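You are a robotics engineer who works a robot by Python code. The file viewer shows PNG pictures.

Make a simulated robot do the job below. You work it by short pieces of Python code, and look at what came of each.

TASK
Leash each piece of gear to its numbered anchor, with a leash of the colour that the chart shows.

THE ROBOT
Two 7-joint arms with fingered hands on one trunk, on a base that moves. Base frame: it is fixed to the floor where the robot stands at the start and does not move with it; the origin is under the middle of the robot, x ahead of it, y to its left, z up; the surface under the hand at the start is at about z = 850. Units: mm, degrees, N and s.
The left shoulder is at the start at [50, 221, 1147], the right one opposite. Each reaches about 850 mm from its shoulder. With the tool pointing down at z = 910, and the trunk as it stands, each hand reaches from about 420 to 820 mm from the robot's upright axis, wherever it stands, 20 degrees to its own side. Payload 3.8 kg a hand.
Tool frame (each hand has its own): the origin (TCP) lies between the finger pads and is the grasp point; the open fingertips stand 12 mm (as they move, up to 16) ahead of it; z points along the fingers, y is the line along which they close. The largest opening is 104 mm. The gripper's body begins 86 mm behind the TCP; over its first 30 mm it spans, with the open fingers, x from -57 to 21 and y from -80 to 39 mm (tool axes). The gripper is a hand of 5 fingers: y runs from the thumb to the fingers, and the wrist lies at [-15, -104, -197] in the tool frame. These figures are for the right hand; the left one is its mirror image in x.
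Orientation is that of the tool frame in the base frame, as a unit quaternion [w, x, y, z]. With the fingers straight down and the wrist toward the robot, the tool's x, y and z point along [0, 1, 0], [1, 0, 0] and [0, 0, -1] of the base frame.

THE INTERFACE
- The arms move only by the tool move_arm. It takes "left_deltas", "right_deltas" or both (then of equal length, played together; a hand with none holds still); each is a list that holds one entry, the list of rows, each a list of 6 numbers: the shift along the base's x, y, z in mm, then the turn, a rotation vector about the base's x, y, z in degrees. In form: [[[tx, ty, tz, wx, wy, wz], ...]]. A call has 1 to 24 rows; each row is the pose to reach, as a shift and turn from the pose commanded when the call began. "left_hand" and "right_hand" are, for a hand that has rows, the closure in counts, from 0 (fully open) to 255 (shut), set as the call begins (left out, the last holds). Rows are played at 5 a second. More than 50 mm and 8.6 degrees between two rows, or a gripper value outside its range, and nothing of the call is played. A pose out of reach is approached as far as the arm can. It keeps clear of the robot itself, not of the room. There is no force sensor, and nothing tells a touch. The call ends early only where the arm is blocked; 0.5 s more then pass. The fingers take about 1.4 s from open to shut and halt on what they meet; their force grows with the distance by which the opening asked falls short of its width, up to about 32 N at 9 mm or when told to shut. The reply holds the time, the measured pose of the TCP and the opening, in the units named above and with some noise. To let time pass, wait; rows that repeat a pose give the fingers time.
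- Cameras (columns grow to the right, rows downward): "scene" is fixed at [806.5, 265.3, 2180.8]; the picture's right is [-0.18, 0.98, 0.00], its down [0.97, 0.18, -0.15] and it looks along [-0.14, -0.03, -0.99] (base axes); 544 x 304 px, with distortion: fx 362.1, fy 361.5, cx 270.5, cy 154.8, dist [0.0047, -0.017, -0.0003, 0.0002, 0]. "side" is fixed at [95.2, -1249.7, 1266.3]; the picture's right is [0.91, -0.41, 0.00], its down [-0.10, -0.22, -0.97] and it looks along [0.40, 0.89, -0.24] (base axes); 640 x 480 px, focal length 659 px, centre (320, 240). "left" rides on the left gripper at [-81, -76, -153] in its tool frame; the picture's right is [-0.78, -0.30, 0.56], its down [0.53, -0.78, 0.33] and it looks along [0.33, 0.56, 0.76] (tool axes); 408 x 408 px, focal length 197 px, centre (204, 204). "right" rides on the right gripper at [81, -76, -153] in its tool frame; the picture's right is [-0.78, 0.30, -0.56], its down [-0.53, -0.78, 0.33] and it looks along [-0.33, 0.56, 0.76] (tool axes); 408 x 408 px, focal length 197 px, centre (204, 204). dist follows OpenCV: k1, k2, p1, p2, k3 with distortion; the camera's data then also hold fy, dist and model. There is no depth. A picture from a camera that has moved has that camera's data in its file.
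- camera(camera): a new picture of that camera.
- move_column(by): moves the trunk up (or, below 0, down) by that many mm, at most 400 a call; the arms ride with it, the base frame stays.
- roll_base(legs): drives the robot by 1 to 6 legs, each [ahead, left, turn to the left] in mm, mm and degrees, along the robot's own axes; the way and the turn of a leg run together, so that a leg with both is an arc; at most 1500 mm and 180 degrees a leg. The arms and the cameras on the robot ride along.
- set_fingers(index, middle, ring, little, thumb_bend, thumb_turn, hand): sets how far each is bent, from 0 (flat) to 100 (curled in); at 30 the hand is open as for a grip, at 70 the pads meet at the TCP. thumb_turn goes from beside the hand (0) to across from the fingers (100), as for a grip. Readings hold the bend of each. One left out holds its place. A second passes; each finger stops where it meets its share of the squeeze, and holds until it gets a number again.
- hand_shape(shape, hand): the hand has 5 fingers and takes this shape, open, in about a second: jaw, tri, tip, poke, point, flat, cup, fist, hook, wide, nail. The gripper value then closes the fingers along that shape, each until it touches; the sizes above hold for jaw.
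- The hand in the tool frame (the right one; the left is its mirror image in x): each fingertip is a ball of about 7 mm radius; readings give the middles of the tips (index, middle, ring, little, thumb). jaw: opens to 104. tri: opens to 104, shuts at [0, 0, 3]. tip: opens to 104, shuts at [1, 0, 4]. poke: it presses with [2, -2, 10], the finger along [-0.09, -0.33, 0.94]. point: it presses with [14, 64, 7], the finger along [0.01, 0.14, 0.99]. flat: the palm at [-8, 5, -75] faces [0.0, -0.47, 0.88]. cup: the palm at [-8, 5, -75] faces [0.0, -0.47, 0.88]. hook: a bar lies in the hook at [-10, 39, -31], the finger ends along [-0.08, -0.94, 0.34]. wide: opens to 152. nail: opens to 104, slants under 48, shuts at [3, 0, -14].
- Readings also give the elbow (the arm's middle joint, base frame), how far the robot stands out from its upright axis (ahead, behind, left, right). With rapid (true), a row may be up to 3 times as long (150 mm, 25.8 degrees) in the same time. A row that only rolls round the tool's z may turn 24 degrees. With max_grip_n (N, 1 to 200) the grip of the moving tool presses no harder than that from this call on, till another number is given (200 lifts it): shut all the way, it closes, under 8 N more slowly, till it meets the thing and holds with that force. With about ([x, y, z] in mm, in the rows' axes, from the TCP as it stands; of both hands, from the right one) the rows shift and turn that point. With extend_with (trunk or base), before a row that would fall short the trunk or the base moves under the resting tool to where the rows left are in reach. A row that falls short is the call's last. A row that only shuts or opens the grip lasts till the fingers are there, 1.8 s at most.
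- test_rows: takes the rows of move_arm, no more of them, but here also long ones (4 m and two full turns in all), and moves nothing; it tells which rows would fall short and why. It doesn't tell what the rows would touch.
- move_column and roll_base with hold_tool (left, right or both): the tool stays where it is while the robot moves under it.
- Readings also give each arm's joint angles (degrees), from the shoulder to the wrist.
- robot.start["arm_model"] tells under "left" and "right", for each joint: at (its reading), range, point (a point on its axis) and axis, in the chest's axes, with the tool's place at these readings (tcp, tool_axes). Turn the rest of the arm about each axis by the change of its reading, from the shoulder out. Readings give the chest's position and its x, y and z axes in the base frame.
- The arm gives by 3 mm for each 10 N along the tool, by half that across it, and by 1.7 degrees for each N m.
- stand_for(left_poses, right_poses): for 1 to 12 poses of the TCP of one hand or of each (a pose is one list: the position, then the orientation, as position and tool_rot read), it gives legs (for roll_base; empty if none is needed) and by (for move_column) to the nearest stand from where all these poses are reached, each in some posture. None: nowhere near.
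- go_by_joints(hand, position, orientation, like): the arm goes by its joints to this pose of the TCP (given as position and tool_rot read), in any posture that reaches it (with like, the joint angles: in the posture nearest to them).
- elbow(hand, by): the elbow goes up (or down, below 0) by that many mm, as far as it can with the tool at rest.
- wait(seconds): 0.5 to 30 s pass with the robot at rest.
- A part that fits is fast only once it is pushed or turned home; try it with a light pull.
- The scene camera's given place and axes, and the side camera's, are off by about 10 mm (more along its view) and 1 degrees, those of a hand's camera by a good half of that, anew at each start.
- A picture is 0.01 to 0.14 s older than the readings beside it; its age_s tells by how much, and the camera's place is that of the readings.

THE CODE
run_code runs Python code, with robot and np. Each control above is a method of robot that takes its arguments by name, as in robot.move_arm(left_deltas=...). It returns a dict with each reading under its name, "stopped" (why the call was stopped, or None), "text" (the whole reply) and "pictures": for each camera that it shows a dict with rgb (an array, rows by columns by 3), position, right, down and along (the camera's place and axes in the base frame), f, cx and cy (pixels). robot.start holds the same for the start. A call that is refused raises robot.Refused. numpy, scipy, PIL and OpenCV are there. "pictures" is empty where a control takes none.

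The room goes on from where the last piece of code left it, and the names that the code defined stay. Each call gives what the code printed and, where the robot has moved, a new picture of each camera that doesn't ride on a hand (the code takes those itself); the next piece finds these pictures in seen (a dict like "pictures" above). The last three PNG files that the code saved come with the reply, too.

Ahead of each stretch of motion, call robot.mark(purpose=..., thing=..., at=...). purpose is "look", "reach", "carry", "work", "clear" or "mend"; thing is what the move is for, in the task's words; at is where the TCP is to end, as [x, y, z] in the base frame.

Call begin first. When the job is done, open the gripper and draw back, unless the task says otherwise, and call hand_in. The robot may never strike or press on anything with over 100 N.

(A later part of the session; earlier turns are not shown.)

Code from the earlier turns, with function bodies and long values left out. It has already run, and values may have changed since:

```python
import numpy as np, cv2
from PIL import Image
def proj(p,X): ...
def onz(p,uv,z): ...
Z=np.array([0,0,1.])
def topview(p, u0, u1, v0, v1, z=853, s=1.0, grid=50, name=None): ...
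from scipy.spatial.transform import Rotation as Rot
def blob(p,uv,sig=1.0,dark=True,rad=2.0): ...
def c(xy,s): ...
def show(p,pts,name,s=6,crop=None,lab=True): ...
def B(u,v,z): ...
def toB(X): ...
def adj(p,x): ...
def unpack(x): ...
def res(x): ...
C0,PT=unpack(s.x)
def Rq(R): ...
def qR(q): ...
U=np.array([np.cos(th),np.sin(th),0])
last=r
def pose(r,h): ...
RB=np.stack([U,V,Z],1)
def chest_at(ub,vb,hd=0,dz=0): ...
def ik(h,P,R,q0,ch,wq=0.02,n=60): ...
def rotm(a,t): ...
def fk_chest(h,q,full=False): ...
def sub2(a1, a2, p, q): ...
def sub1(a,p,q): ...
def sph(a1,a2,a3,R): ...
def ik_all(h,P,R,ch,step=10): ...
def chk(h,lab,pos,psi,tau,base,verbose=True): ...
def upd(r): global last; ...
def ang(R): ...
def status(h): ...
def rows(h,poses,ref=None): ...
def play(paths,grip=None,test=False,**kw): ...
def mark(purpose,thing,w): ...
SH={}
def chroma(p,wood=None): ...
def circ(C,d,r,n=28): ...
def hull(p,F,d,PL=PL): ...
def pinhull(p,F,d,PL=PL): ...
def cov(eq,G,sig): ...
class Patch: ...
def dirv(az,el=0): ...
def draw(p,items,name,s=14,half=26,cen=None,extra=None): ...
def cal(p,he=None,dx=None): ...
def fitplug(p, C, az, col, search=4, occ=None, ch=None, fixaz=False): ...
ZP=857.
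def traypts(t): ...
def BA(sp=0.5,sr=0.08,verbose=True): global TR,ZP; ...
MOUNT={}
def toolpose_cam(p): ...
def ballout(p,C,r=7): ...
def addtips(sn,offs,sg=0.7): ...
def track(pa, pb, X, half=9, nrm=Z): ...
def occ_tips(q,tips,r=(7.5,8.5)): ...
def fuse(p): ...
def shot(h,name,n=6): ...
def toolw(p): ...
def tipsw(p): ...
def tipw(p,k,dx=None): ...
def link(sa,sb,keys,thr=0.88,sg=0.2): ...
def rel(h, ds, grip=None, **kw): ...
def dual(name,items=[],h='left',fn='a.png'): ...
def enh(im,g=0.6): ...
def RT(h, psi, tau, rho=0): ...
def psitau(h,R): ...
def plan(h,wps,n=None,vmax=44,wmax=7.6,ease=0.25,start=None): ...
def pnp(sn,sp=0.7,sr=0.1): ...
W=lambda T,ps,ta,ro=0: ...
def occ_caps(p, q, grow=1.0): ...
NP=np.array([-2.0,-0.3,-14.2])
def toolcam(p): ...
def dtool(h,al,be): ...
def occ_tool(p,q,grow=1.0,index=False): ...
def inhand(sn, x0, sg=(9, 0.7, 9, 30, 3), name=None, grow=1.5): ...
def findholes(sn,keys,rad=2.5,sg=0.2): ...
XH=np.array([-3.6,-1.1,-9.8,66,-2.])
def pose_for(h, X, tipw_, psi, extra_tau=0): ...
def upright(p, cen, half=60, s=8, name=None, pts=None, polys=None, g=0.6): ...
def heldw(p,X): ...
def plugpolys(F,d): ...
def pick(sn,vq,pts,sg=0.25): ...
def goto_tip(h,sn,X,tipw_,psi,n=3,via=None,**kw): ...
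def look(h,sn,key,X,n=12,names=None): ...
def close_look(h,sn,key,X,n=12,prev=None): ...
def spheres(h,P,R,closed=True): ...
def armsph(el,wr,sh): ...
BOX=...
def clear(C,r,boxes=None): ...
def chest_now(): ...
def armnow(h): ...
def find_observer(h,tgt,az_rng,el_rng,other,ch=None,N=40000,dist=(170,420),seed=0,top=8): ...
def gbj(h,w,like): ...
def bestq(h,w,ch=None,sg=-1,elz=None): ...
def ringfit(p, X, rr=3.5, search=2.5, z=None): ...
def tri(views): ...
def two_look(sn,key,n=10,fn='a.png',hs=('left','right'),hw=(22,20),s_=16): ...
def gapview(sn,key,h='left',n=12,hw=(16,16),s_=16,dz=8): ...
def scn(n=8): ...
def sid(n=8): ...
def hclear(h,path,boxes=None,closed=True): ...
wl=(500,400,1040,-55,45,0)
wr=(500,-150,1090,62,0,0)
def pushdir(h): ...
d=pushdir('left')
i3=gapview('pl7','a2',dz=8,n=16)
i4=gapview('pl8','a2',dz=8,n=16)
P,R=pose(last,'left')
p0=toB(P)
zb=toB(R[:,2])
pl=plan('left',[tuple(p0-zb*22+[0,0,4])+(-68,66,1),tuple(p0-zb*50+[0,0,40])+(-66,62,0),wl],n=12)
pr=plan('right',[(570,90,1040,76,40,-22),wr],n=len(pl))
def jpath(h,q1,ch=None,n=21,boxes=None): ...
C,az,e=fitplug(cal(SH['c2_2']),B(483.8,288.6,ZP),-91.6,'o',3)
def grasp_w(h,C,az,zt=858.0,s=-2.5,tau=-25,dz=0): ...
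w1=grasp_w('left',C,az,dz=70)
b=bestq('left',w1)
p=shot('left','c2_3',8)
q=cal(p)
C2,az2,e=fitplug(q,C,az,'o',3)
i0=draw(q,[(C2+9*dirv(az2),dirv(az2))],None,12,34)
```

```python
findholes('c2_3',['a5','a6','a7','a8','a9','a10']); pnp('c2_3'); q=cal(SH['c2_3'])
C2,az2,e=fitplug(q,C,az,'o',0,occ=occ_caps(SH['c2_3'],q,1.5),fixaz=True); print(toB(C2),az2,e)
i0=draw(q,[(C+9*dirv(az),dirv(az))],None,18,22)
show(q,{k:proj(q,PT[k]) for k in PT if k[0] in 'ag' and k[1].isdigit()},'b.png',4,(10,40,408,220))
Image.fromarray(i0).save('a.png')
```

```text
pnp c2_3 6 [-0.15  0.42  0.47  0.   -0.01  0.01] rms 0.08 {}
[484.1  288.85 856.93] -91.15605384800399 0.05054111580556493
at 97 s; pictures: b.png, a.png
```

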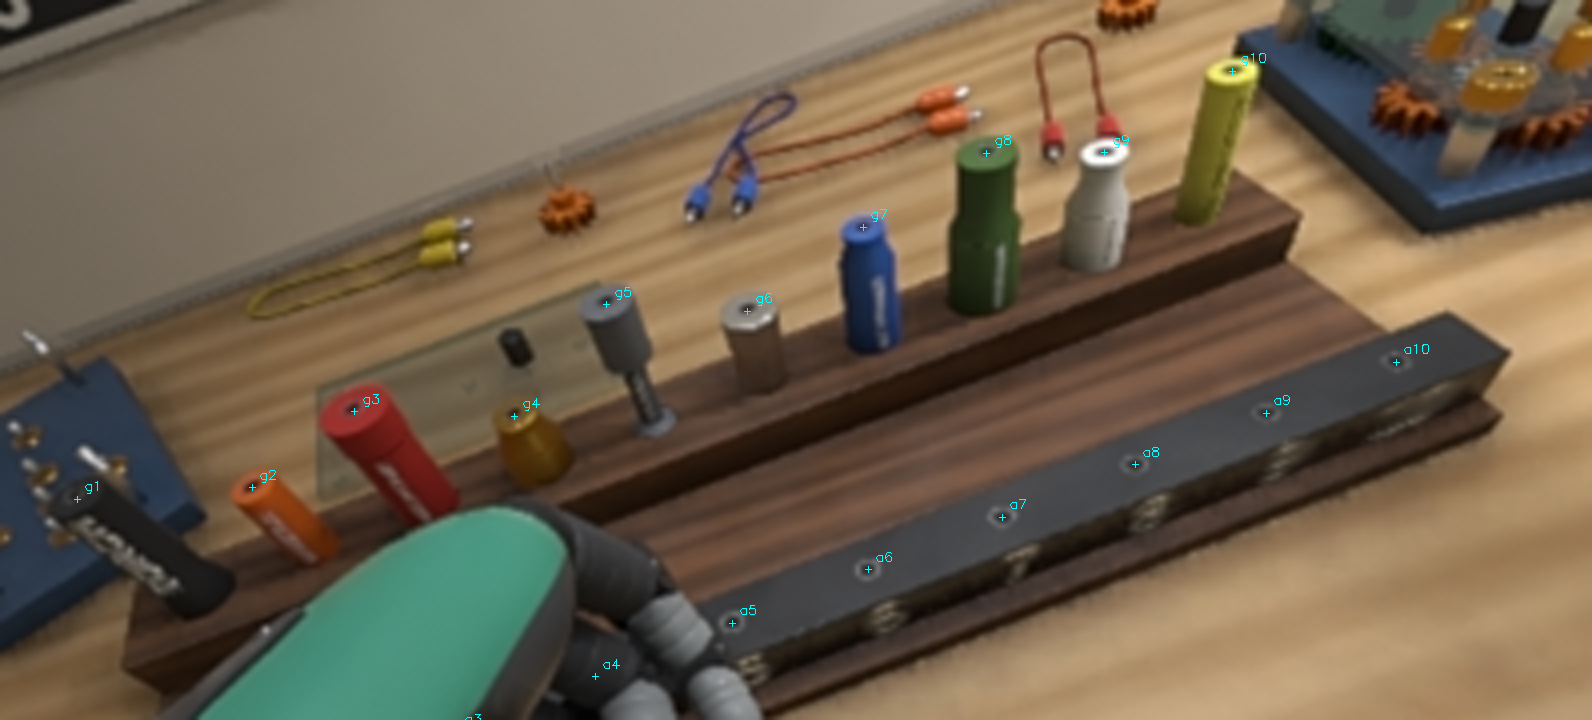

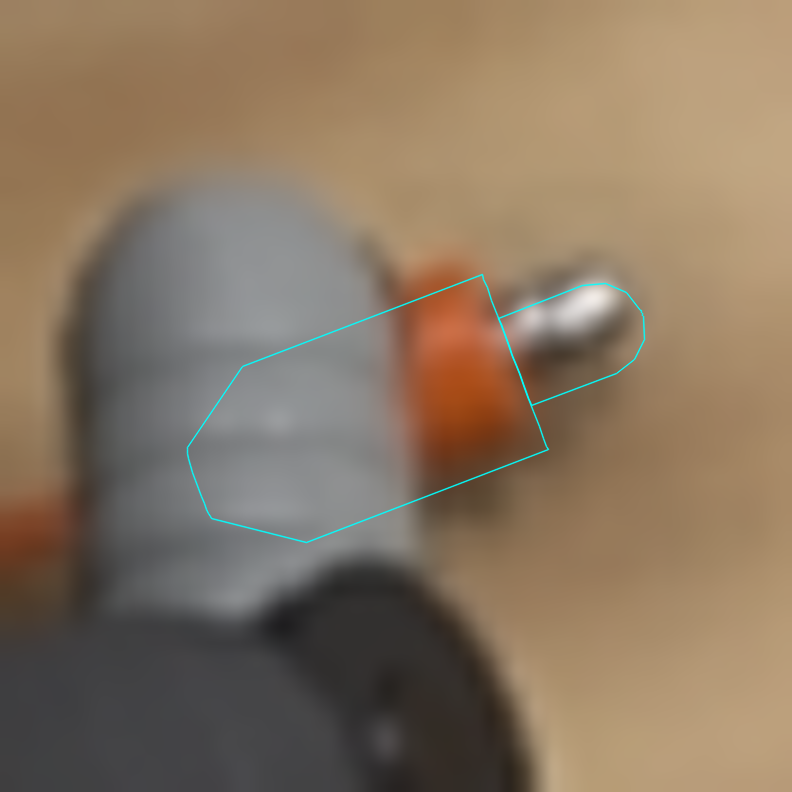

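```python
C=C+U*1.2
w=grasp_w('left',C,az,dz=14)
play({'left':plan('left',[w],n=4)},grip={'left':200})
p=shot('left','c2_4',8); findholes('c2_4',['a6','a7','a8','a9','a10']); pnp('c2_4'); q=cal(p)
C2,az2,e=fitplug(q,C,az,'o',0,occ=occ_caps(p,q,1.0)); print(toB(C2),az2,e)
T=tipsw(p); print(toB(T[0]),toB(T[1]),toB(toolw(p)[0]))
draw(q,[(C2+9*dirv(az2),dirv(az2))],'a.png',14,30,extra=[ballout(q,t) for t in T]); status('left')
```

```text
pnp c2_4 5 [-1.45  0.27  0.    0.04  0.04 -0.12] rms 0.07 {}
[485.24 288.52 856.93] -90.53908544877454 0.07582881860012863
[504.29 289.42 873.07] [467.61 290.41 874.5 ] [485.85 286.35 860.22]
left t 98.5 pos [488.1 286.  860.1] psi,tau,roll [ -1.2 -25.    0.3] w 21.4 tips [-2.3, 18.3, -13.2] [-2.7, -18.4, -14.4] el [  68.  470. 1009.] q [-21.  58.  26. 119.  71. -54.  24.]
at 99 s; pictures: scene, side, a.png
```

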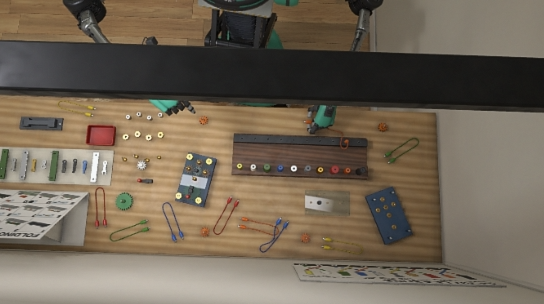

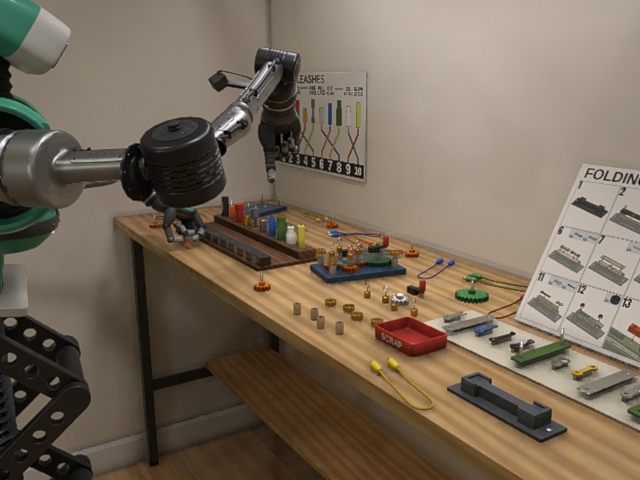

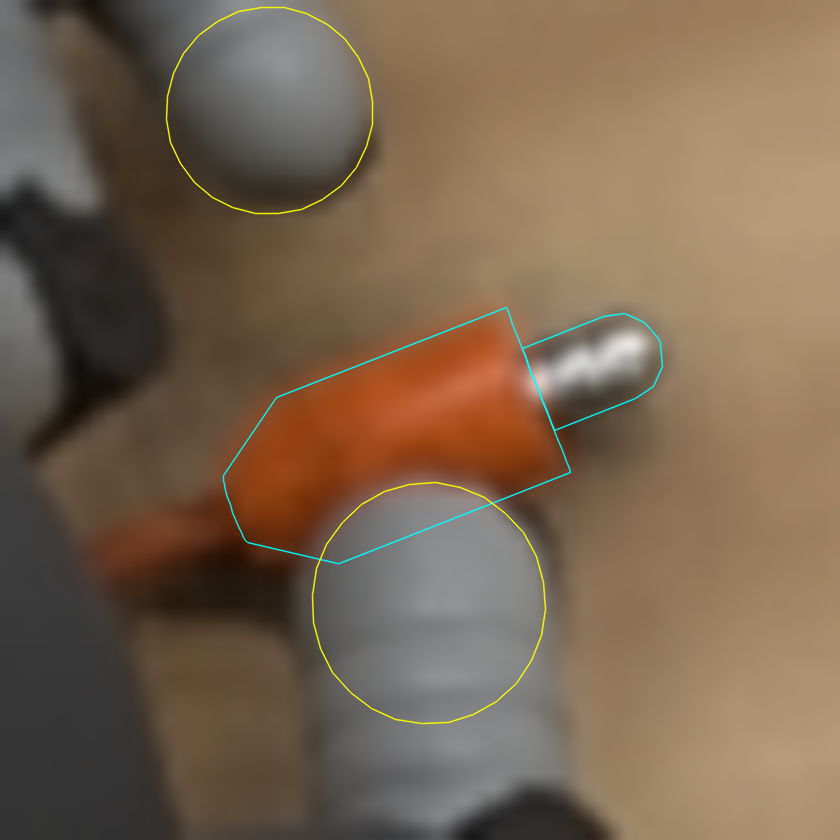

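```python
CMD={'left':(0.5*(B(486.2,286.0,860.3)+toolw(SH['c2_4'])[0]),RT('left',-1.2,-25.05,0)),'right':pose(last,'right')}
def cw(h): return tuple(toB(CMD[h][0]))+psitau(h,CMD[h][1])
_plan=plan
def plan(h,wps,n=None,vmax=44,wmax=7.6,ease=0.25,start=None): return _plan(h,wps,n,vmax,wmax,ease,CMD[h] if start is None else start)
def resync(h,tol=None):
    P,R=pose(last,h)
    if tol is None or np.linalg.norm(P-CMD[h][0])>tol or ang(R@CMD[h][1].T)>tol/2:
        print('resync',h,toB(P-CMD[h][0]).round(1),round(ang(R@CMD[h][1].T),1)); CMD[h]=(P,R)
def play(paths,grip=None,test=False,**kw):
    n=max(len(v) for v in paths.values()); ref={h:CMD[h] for h in paths}
    paths={h:v+[v[-1]]*(n-len(v)) for h,v in paths.items()}
    if test:
        idx=np.unique(np.linspace(0,n-1,min(n,24)).round().astype(int))
        r=robot.test_rows(**{h+'_deltas':[rows(h,[v[i] for i in idx],ref[h])] for h,v in paths.items()}); ok='every row is in reach' in r['text']; print(n,'rows:',r['text'].split('\n')[0] if ok else r['text']); return ok
    nch=int(np.ceil(n/24)); cuts=np.linspace(0,n,nch+1).round().astype(int)
    for a,b in zip(cuts[:-1],cuts[1:]):
        args={h+'_deltas':[rows(h,v[a:b],CMD[h])] for h,v in paths.items()}
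        if grip and a==0: args.update({h+'_hand':int(g) for h,g in grip.items()})
        r=upd(robot.move_arm(**args,**kw))
        if r.get('stopped'):
            print(r['text'])
            for h in paths: resync(h)
            raise RuntimeError('move stopped')
        for h,v in paths.items(): CMD[h]=v[b-1]
    return r
def rel(h,ds,grip=None,pivot=None,**kw):
    # bench-frame shifts (and turns about pivot) from the commanded pose
    P,R=CMD[h]; pv=P if pivot is None else pivot; path=[]
    for d_ in ds:
        dR=Rot.from_rotvec(np.radians(RB@np.array(d_[3:6],float))).as_matrix() if len(d_)>3 else np.eye(3)
        path.append((pv+dR@(P-pv)+RB@np.array(d_[:3],float),dR@R))
    return play({h:path},grip=None if grip is None else {h:grip},**kw)
def gbj(h,w,like):
    r=upd(robot.go_by_joints(hand=h,position=[float(x) for x in B(*w[:3])],orientation=[float(x) for x in Rq(RT(h,*w[3:]))],like=[float(x) for x in like]))
    CMD[h]=(B(*w[:3]),RT(h,*w[3:])); resync(h,4); return r
def blend(A,B_,k,kr=None): return (A[0]+k*(B_[0]-A[0]),Rot.from_rotvec((k if kr is None else kr)*Rot.from_matrix(B_[1]@A[1].T).as_rotvec()).as_matrix()@A[1])
def fshot(h,name,n=8):
    # picture in free air: the tracked command and the readings together give the camera's place
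    p=shot(h,name,n); M_=toolpose_cam(p); dv=M_[0]-CMD[h][0]
    CMD[h]=blend(CMD[h],M_,0.3 if np.linalg.norm(dv)<3.5 else 1,0.6); P,R=CMD[h]; t,M=MOUNT[h]
    p['position']=P+R@t; p['right'],p['down'],p['along']=(R@M).T; print(name,'read-cmd',toB(dv).round(1)); return p
def go(h,wps,n=None,grip=None,**kw): return play({h:plan(h,wps,n=n)},grip=None if grip is None else {h:grip},**kw)

C,az=C2,az2
w=grasp_w('left',C,az); print(np.round(w,1))
go('left',[w],n=3); status('left')
rel('left',[(0,0,0)],grip=255,max_grip_n=5); status('left')
mark('carry','second plug of the orange leash',(672,487,960))
rel('left',[(0,0,5),(0,0,12),(0,0,20),(0,0,28)]); status('left')
p=fshot('left','c2_5'); X,im=inhand('c2_5',XH,sg=(2,0.7,2,6,3),name='a.png')
```

```text
[485.5 286.8 844.3  -0.5 -25.    0. ]
left t 99.4 pos [486.7 285.4 844.9] psi,tau,roll [ -0.6 -25.    0. ] w 21.6 tips [-2.9, 17.6, -12.2] [-2.7, -18.4, -14.4] el [  65.  468. 1002.] q [-21.  57.  24. 118.  70. -52.  24.]
left t 100.3 pos [486.6 286.  844.6] psi,tau,roll [ -0.6 -25.    0. ] w 6.6 tips [-2.8, 8.9, -12.0] [-1.7, -13.9, -14.3] el [  65.  468. 1002.] q [-21.  57.  24. 118.  70. -52.  24.]
left t 101.6 pos [486.3 287.5 872. ] psi,tau,roll [ -0.6 -25.    0. ] w 6.6 tips [-3.3, 9.2, -13.2] [-2.6, -13.2, -14.9] el [  67.  473. 1007.] q [-21.  58.  28. 120.  71. -56.  26.]
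c2_5 read-cmd [ 0.8  0.2 -0.4]
c2_5 C [-1.9  0.3 -9.2] al,be [60.4  0.7] ball [-14.9   0.5  -1.8] uv [215.79 231.49] [200.38 236.94] rms 0.091 w 6.6
at 102 s; pictures: scene, side, a.png
```

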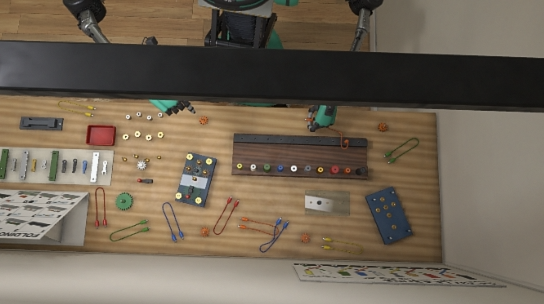

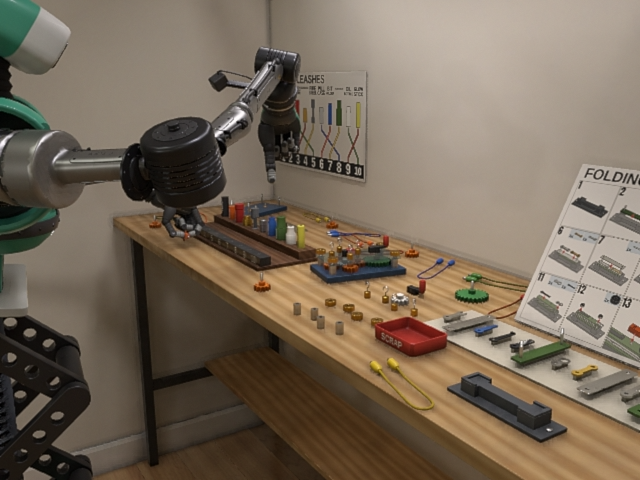

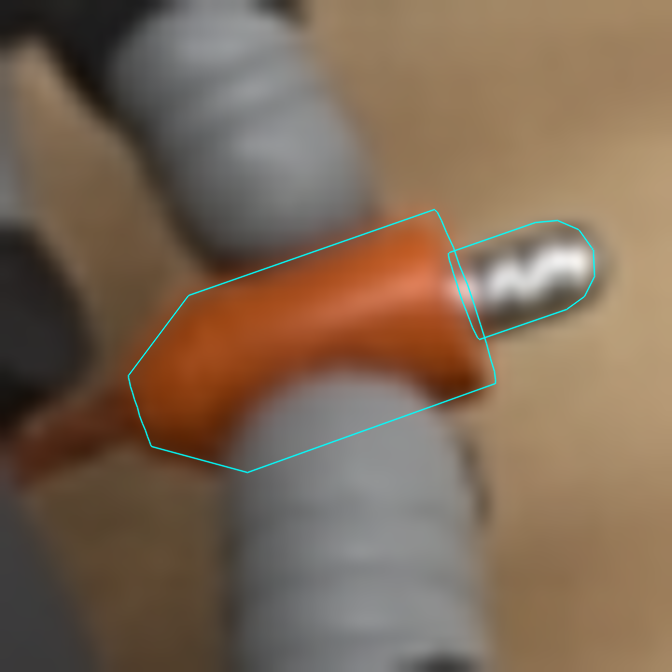

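```python
GR={1:14,2:9,3:14,4:13,5:9,6:10,7:10,8:14,9:13,10:8}
def obst(filled=(),skip=()):
    # upright capsules (u,v,top,r) of the gear and of seated plugs with their cord stubs
    o=[(*toB(PT['g%d'%i]),GR[i]) for i in range(1,11) if 'g%d'%i not in skip]
    for k in filled:
        if k not in skip: x=toB(PT[k]); o+= [(x[0],x[1],x[2]+24,6),(x[0],x[1],x[2]+36,3)]
    return np.array(o)
BX2=[b for i,b in enumerate(BOX) if i not in(1,2)]+[(540,700,0,512,850,860),(548,577,0,512,850,881),(655,695,0,512,850,880)]
def clear2(C,r,filled=(),skip=(),det=False):
    b=toB(C); o=obst(filled,skip)
    dh=np.maximum(np.hypot(b[:,None,0]-o[None,:,0],b[:,None,1]-o[None,:,1])-o[None,:,3],0); dz=np.maximum(b[:,None,2]-o[None,:,2],0)
    d=np.hypot(dh,dz)-r[:,None]; i,j=np.unravel_index(d.argmin(),d.shape); c_=clear(C,r,BX2)
    return (round(d.min(),1),int(i),o[j].round().tolist(),round(c_,1)) if det else min(d.min(),c_)
def hclear(h,path,closed=True,skip=()): return np.array([clear2(*spheres(h,P,R,closed),FILLED,skip) for P,R in path]).round()
FILLED=['a2']
X=np.array([-3.05,-0.8,-11.25,65,-1.4])
wg=pose_for('left',X,PT['g1']+Z*10,-25); print(np.round(wg,1),cw('left'))
pl=plan('left',[(505,305,935,-3,-12,0),(590,400,1000,-14,30,0),(wg[0]-6,wg[1]-8,wg[2]+28,-24,61,wg[5]),wg],n=20)
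print(hclear('left',pl)); play({'left':pl},test=True)
print([round(np.linalg.norm(P-PT['a2']-Z*22)) for P,R in pl])
```

```text
[678.7 485.1 961.5 -25.   65.   -1.4] (np.float64(485.77279906854335), np.float64(286.90691638428956), np.float64(872.1580735150293), np.float64(-0.5775929402933009), np.float64(-24.986808353663953), np.float64(0.037586199575757574))
[ 27.  31.  39.  58.  73.  84.  95. 106. 102.  97.  91.  86.  81.  78.  65.  56.  49.  31.  23.  22.]
20 rows: every row is in reach
[162, 159, 152, 144, 135, 126, 119, 112, 108, 106, 105, 105, 110, 118, 130, 142, 149, 144, 143, 142]
at 102 s; pictures: scene, side
```

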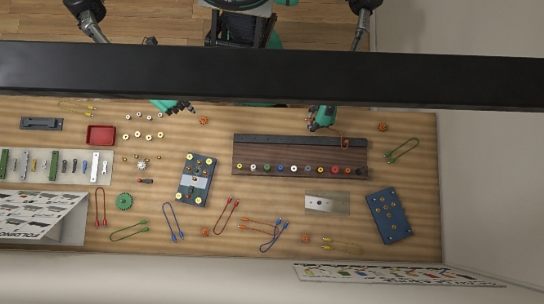

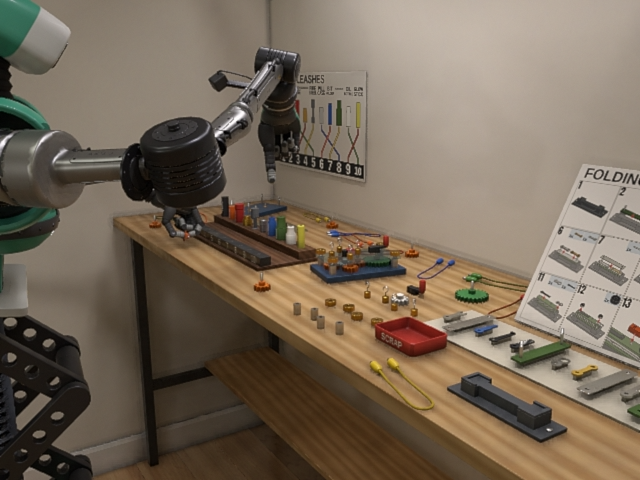

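```python
mark('carry','second plug of the orange leash to the torch',pose_for('left',X,PT['g1']-Z*8,-25))
play({'left':pl},grip={'left':255},max_grip_n=12); status('left')
def hov(h,sn,key,X,n=12,hw=(26,26),dz=8,full=True,free=True):
    p=(fshot if free else shot)(h,sn,n); q=cal(p); F,d_=heldw(p,X)
    i0,vq=upright(q,PT[key]+Z*dz,hw,15,None,{key:PT[key]},plugpolys(F,d_),g=0.6)
    i1,_=upright(q,PT[key]+Z*dz,hw,15,None,None,None,g=0.6)
    Image.fromarray(np.hstack([i0,i1])).save('a.png'); print('tip-hole',toB(F+9*d_-PT[key]).round(2),'w',last[h+'_grip_width'],last[h+'_fingertips'][0],last[h+'_fingertips'][4])
    if full: upright(q,PT[key],(130,90),4,'b.png',g=0.7)
    return vq
vq=hov('left','c2_6','g1',X,dz=14)
```

```text
left t 106.1 pos [679.5 486.  960.2] psi,tau,roll [-25.3  64.9  -1.5] w 5.4 tips [-4.2, 7.6, -13.1] [-2.6, -13.2, -14.9] el [ 229.  459. 1202.] q [-41. 113.  24.  94.  12. -44.  39.]
c2_6 read-cmd [ 0.4  1.1 -1.6]
tip-hole [0.1  0.32 9.53] w 5.4 [-4.2, 7.6, -13.1] [-2.6, -13.2, -14.9]
at 106 s; pictures: scene, side, a.png, b.png
```

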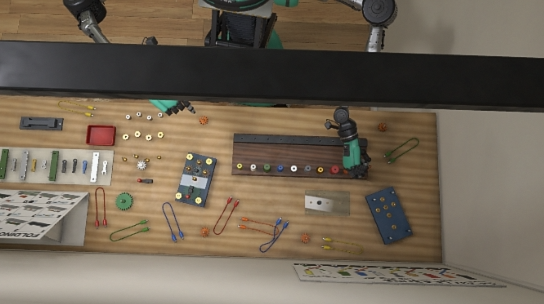

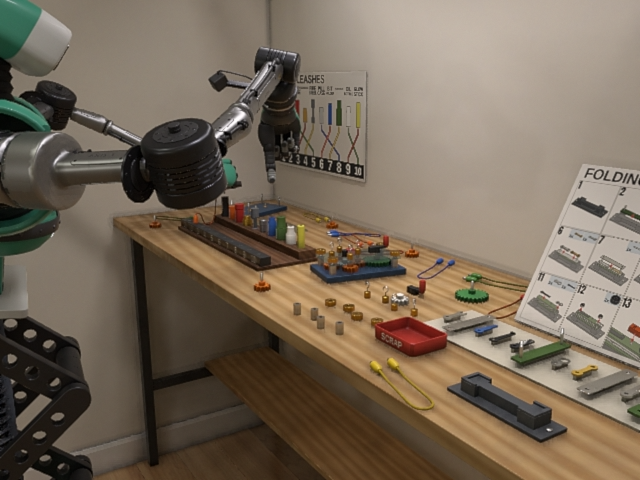

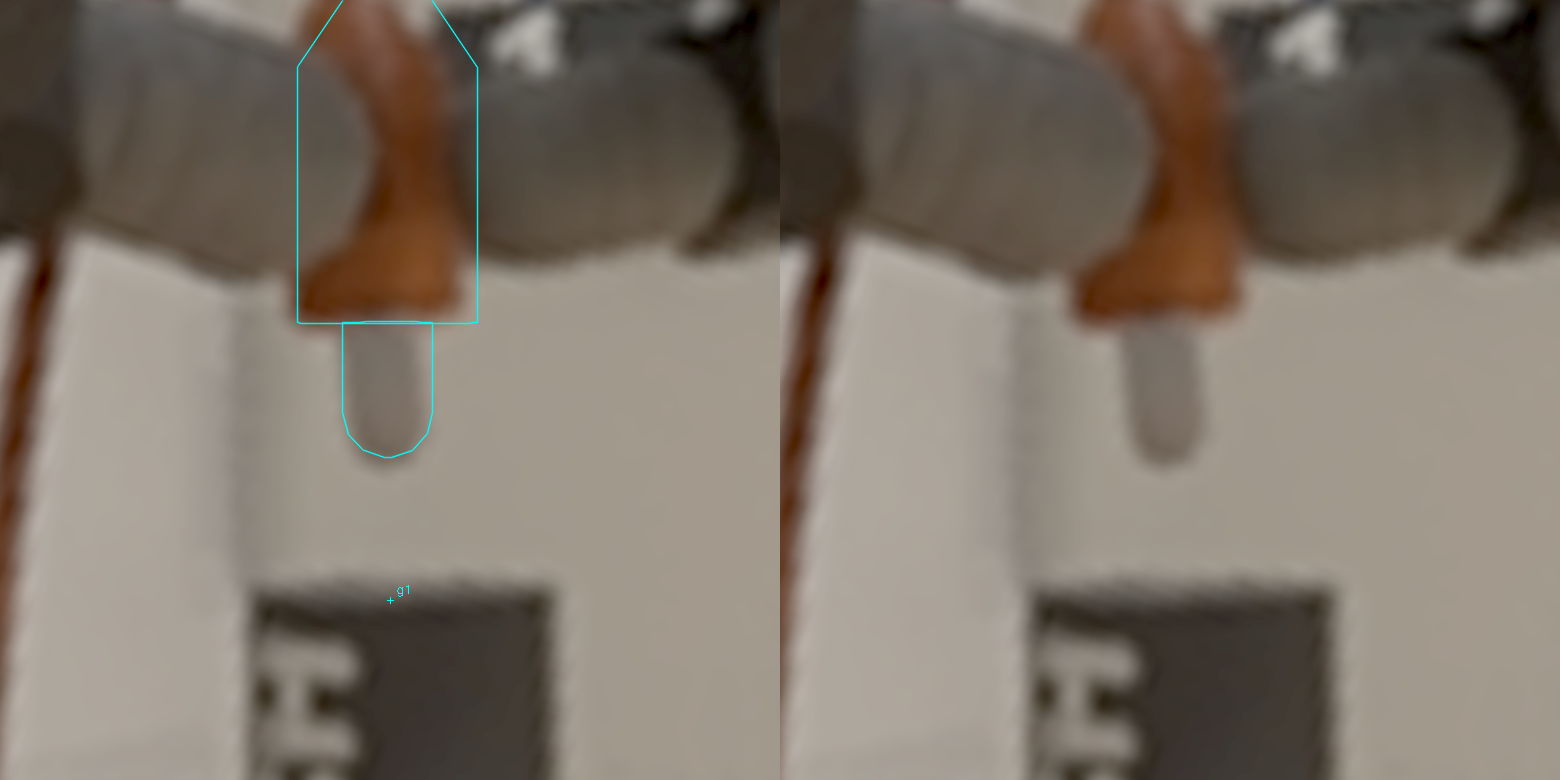

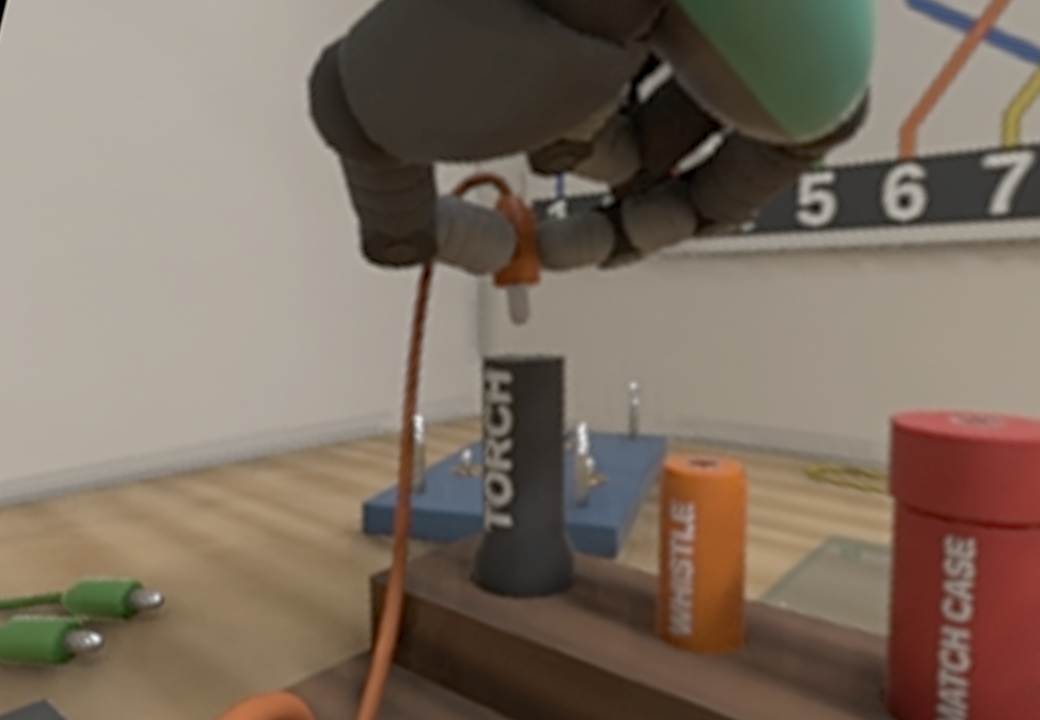

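```python
def lineup(h,vq,X,dx,dz,lean=0,dd=0,n=2,**kw):
    # dx: mm to the right in the level view, dz: up, lean: degrees clockwise, dd: away from the camera
    a=vq['along']*[1,1,0]; a/=np.linalg.norm(a); r_=toB(vq['right']); a=toB(a)
    P,R=CMD[h]; tip=P+R@(X[:3]+18.5*dtool(h,*X[3:]))
    ds=[tuple(r_*dx+a*dd+[0,0,dz*f_])+tuple(a*lean) for f_ in ([0.45,0.8,1] if n==3 else [0.6,1] if n==2 else [1])]
    return rel(h,ds,pivot=tip,**kw)
mark('work','second plug of the orange leash into the torch',pose_for('left',X,PT['g1']-Z*8,-25))
lineup('left',vq,X,1.1,-12,2.5,n=3)
def dep(h,sn,key,n=12,prev=None,hw=(20,22),dz=10):
    p=shot(h,sn,n); im,vq=upright(cal(p),PT[key]+Z*dz,hw,15,None,None,None,g=0.6)
    print(sn,'lag(read-cmd)',toB(toolw(p)[0]-CMD[h][0]).round(1),'w',last[h+'_grip_width'],last[h+'_fingertips'][0],last[h+'_fingertips'][4])
    Image.fromarray(im if prev is None else np.hstack([prev,im])).save('a.png'); return im
i0=dep('left','c2_7','g1')
```

```text
c2_7 lag(read-cmd) [ 0.5 -0.2  0.4] w 5.4 [-4.2, 7.6, -13.1] [-2.6, -13.2, -14.9]
at 107 s; pictures: scene, side, a.png
```

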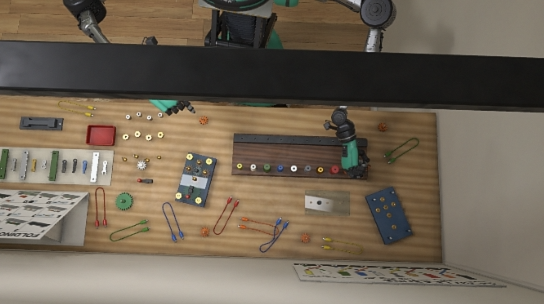

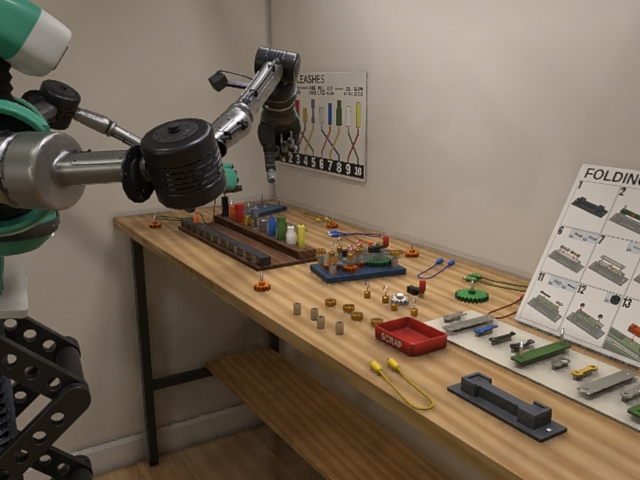

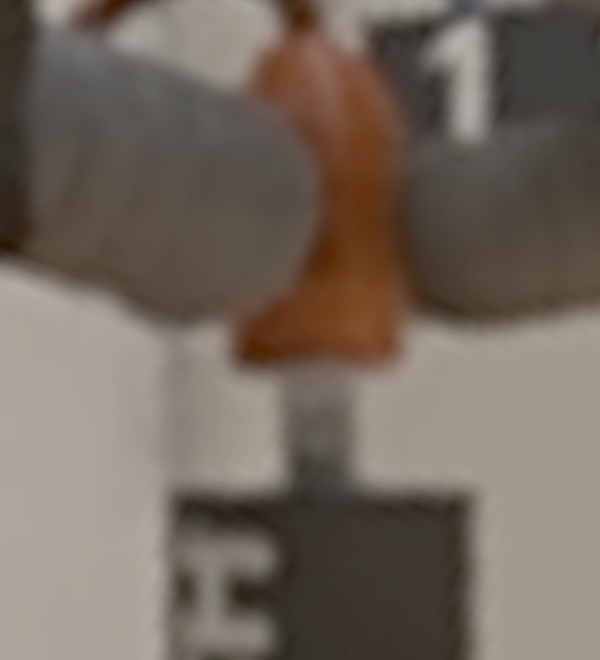

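```python
d=pushdir('left'); print(d)
rel('left',[tuple(d*[1.5,1.5,0]),tuple(d*[3,3,1.5]),tuple(d*[4,4,3])],grip=255,max_grip_n=28)
i1=dep('left','c2_8','g1',prev=i0)
```

```text
[ 0.13  0.29 -1.  ]
c2_8 lag(read-cmd) [ 0.3 -0.4  2.4] w 3.6 [-4.2, 7.6, -13.1] [-3.5, -12.7, -15.2]
at 108 s; pictures: scene, side, a.png
```

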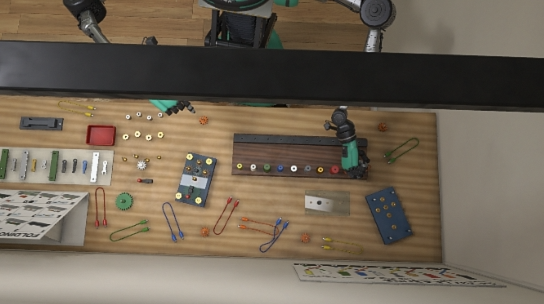

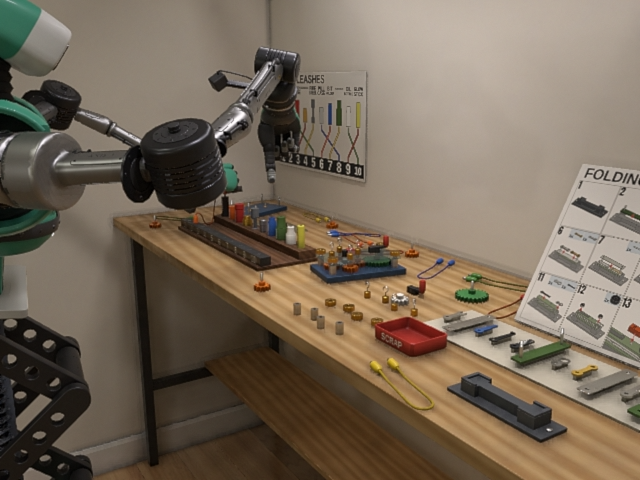

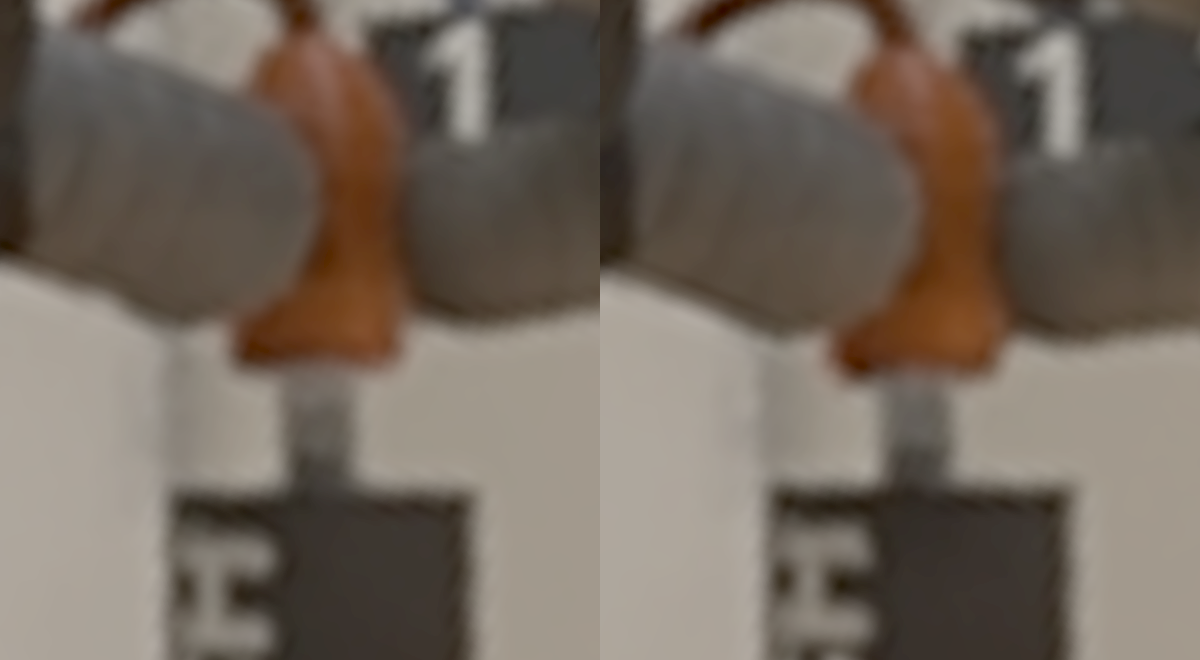

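```python
rel('left',[tuple(d*[0.5,0.5,2]),tuple(d*[1,1,4]),tuple(d*[1,1,6])])
i2=dep('left','c2_9','g1',prev=i1)
```

```text
c2_9 lag(read-cmd) [-0.1 -1.7  6.6] w 3.5 [-4.2, 7.6, -13.1] [-2.1, -11.9, -14.6]
at 109 s; pictures: scene, side, a.png
```

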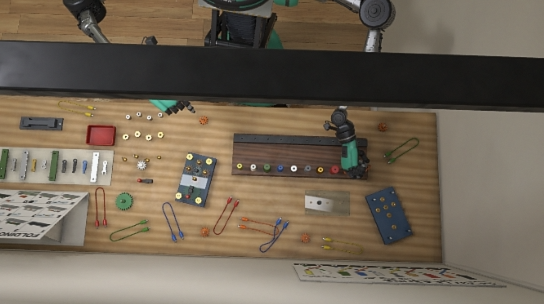

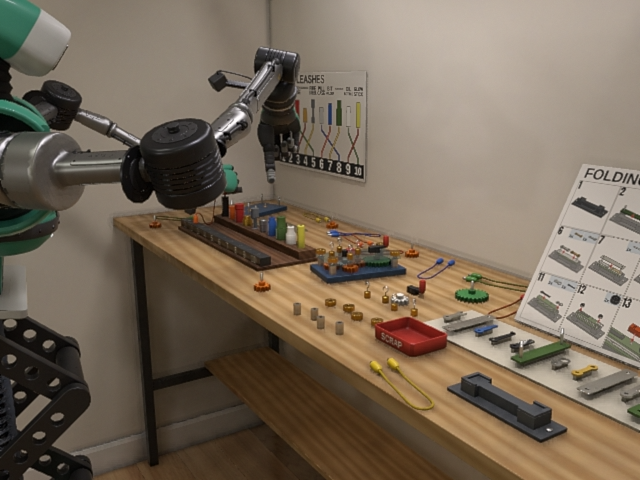

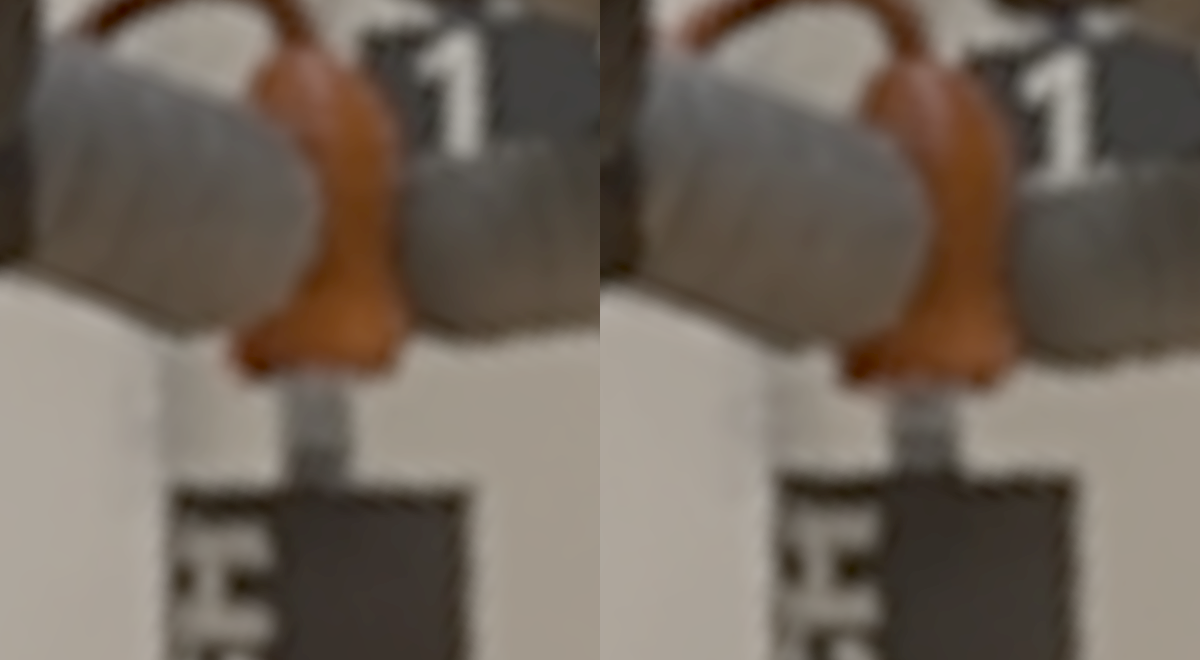

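```python
e1=np.r_[d[:2],0]; e1/=np.linalg.norm(e1); e2=np.cross([0,0,1.],e1)
rel('left',[tuple(e1*1.0),tuple(e1*1.8)])
i3=dep('left','c2_10','g1',prev=i2)
```

```text
c2_10 lag(read-cmd) [-0.9 -2.1  5.9] w 3.6 [-4.2, 7.6, -13.1] [-2.1, -11.9, -14.6]
at 110 s; pictures: scene, side, a.png
```

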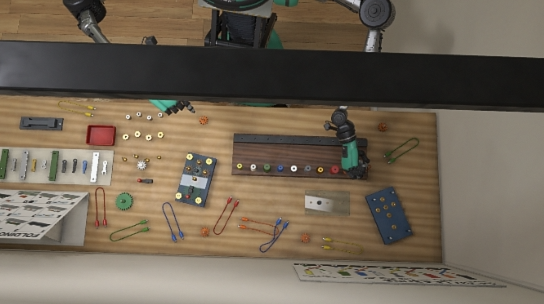

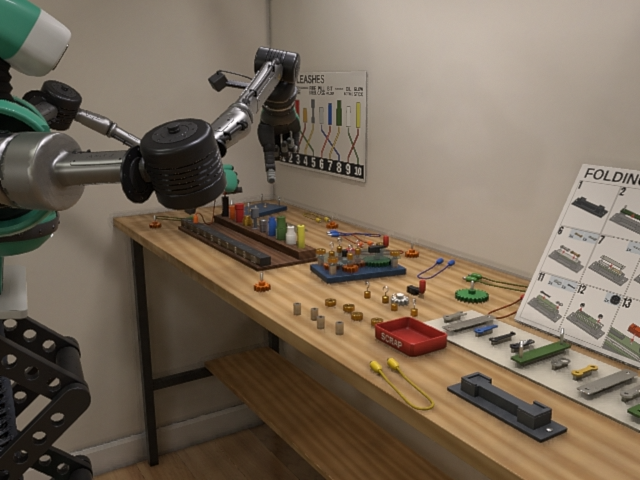

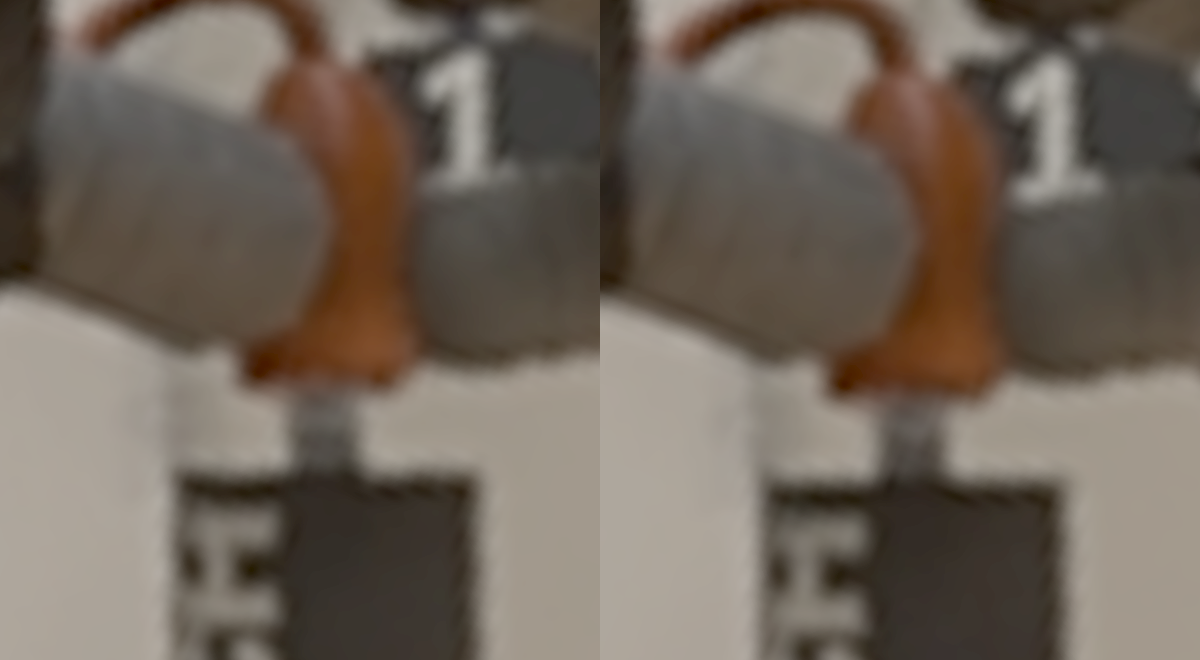

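```python
rel('left',[tuple(-e1*1.8),tuple(-e1*3.3)])
i4=dep('left','c2_11','g1',prev=i3)
rel('left',[tuple(e1*1.5+e2*1.0)])
i5=dep('left','c2_12','g1')
Image.fromarray(np.hstack([i3,i4,i5])).save('a.png')
```

```text
c2_11 lag(read-cmd) [-0.6 -1.   5.4] w 3.5 [-4.2, 7.6, -13.1] [-2.1, -11.9, -14.6]
c2_12 lag(read-cmd) [-0.4 -1.5  5.7] w 3.5 [-4.2, 7.6, -13.1] [-2.1, -11.9, -14.6]
at 111 s; pictures: scene, side, a.png
```

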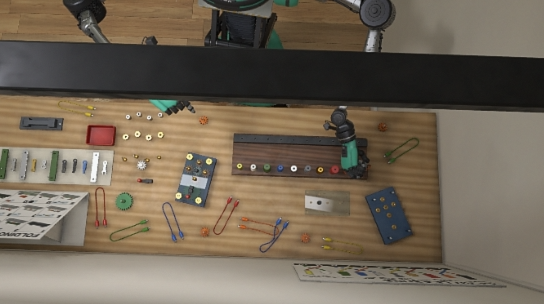

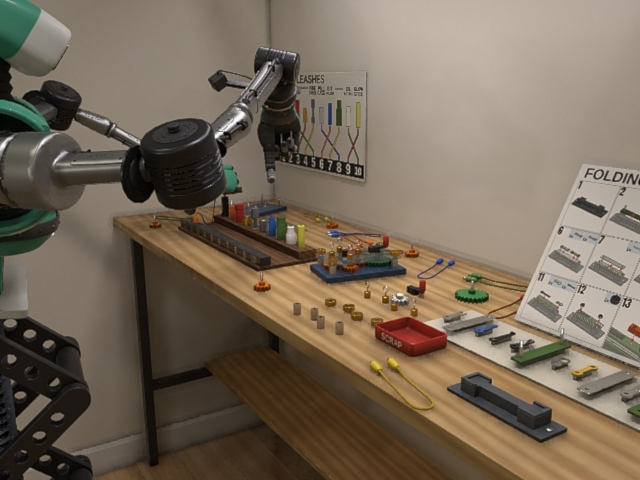

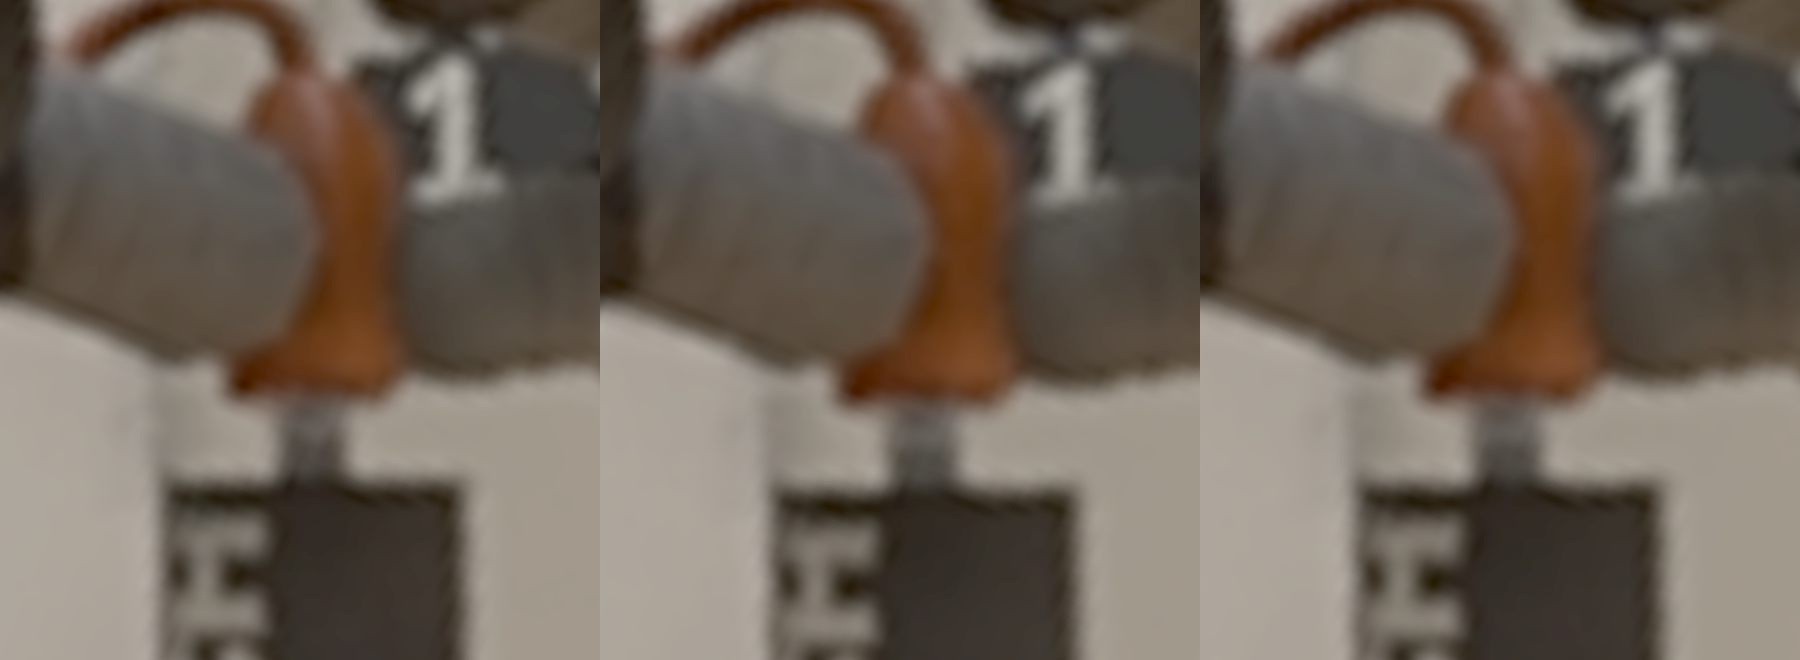

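```python
rel('left',[tuple(-e2*1.0-d*[2,2,4]),tuple(-e2*1.0-d*[4,4,8])])
i6=dep('left','c2_13','g1',prev=i5)
```

```text
c2_13 lag(read-cmd) [-1.4  0.7 -0.2] w 3.3 [-4.2, 7.6, -13.1] [-4.4, -11.9, -14.8]
at 112 s; pictures: scene, side, a.png
```

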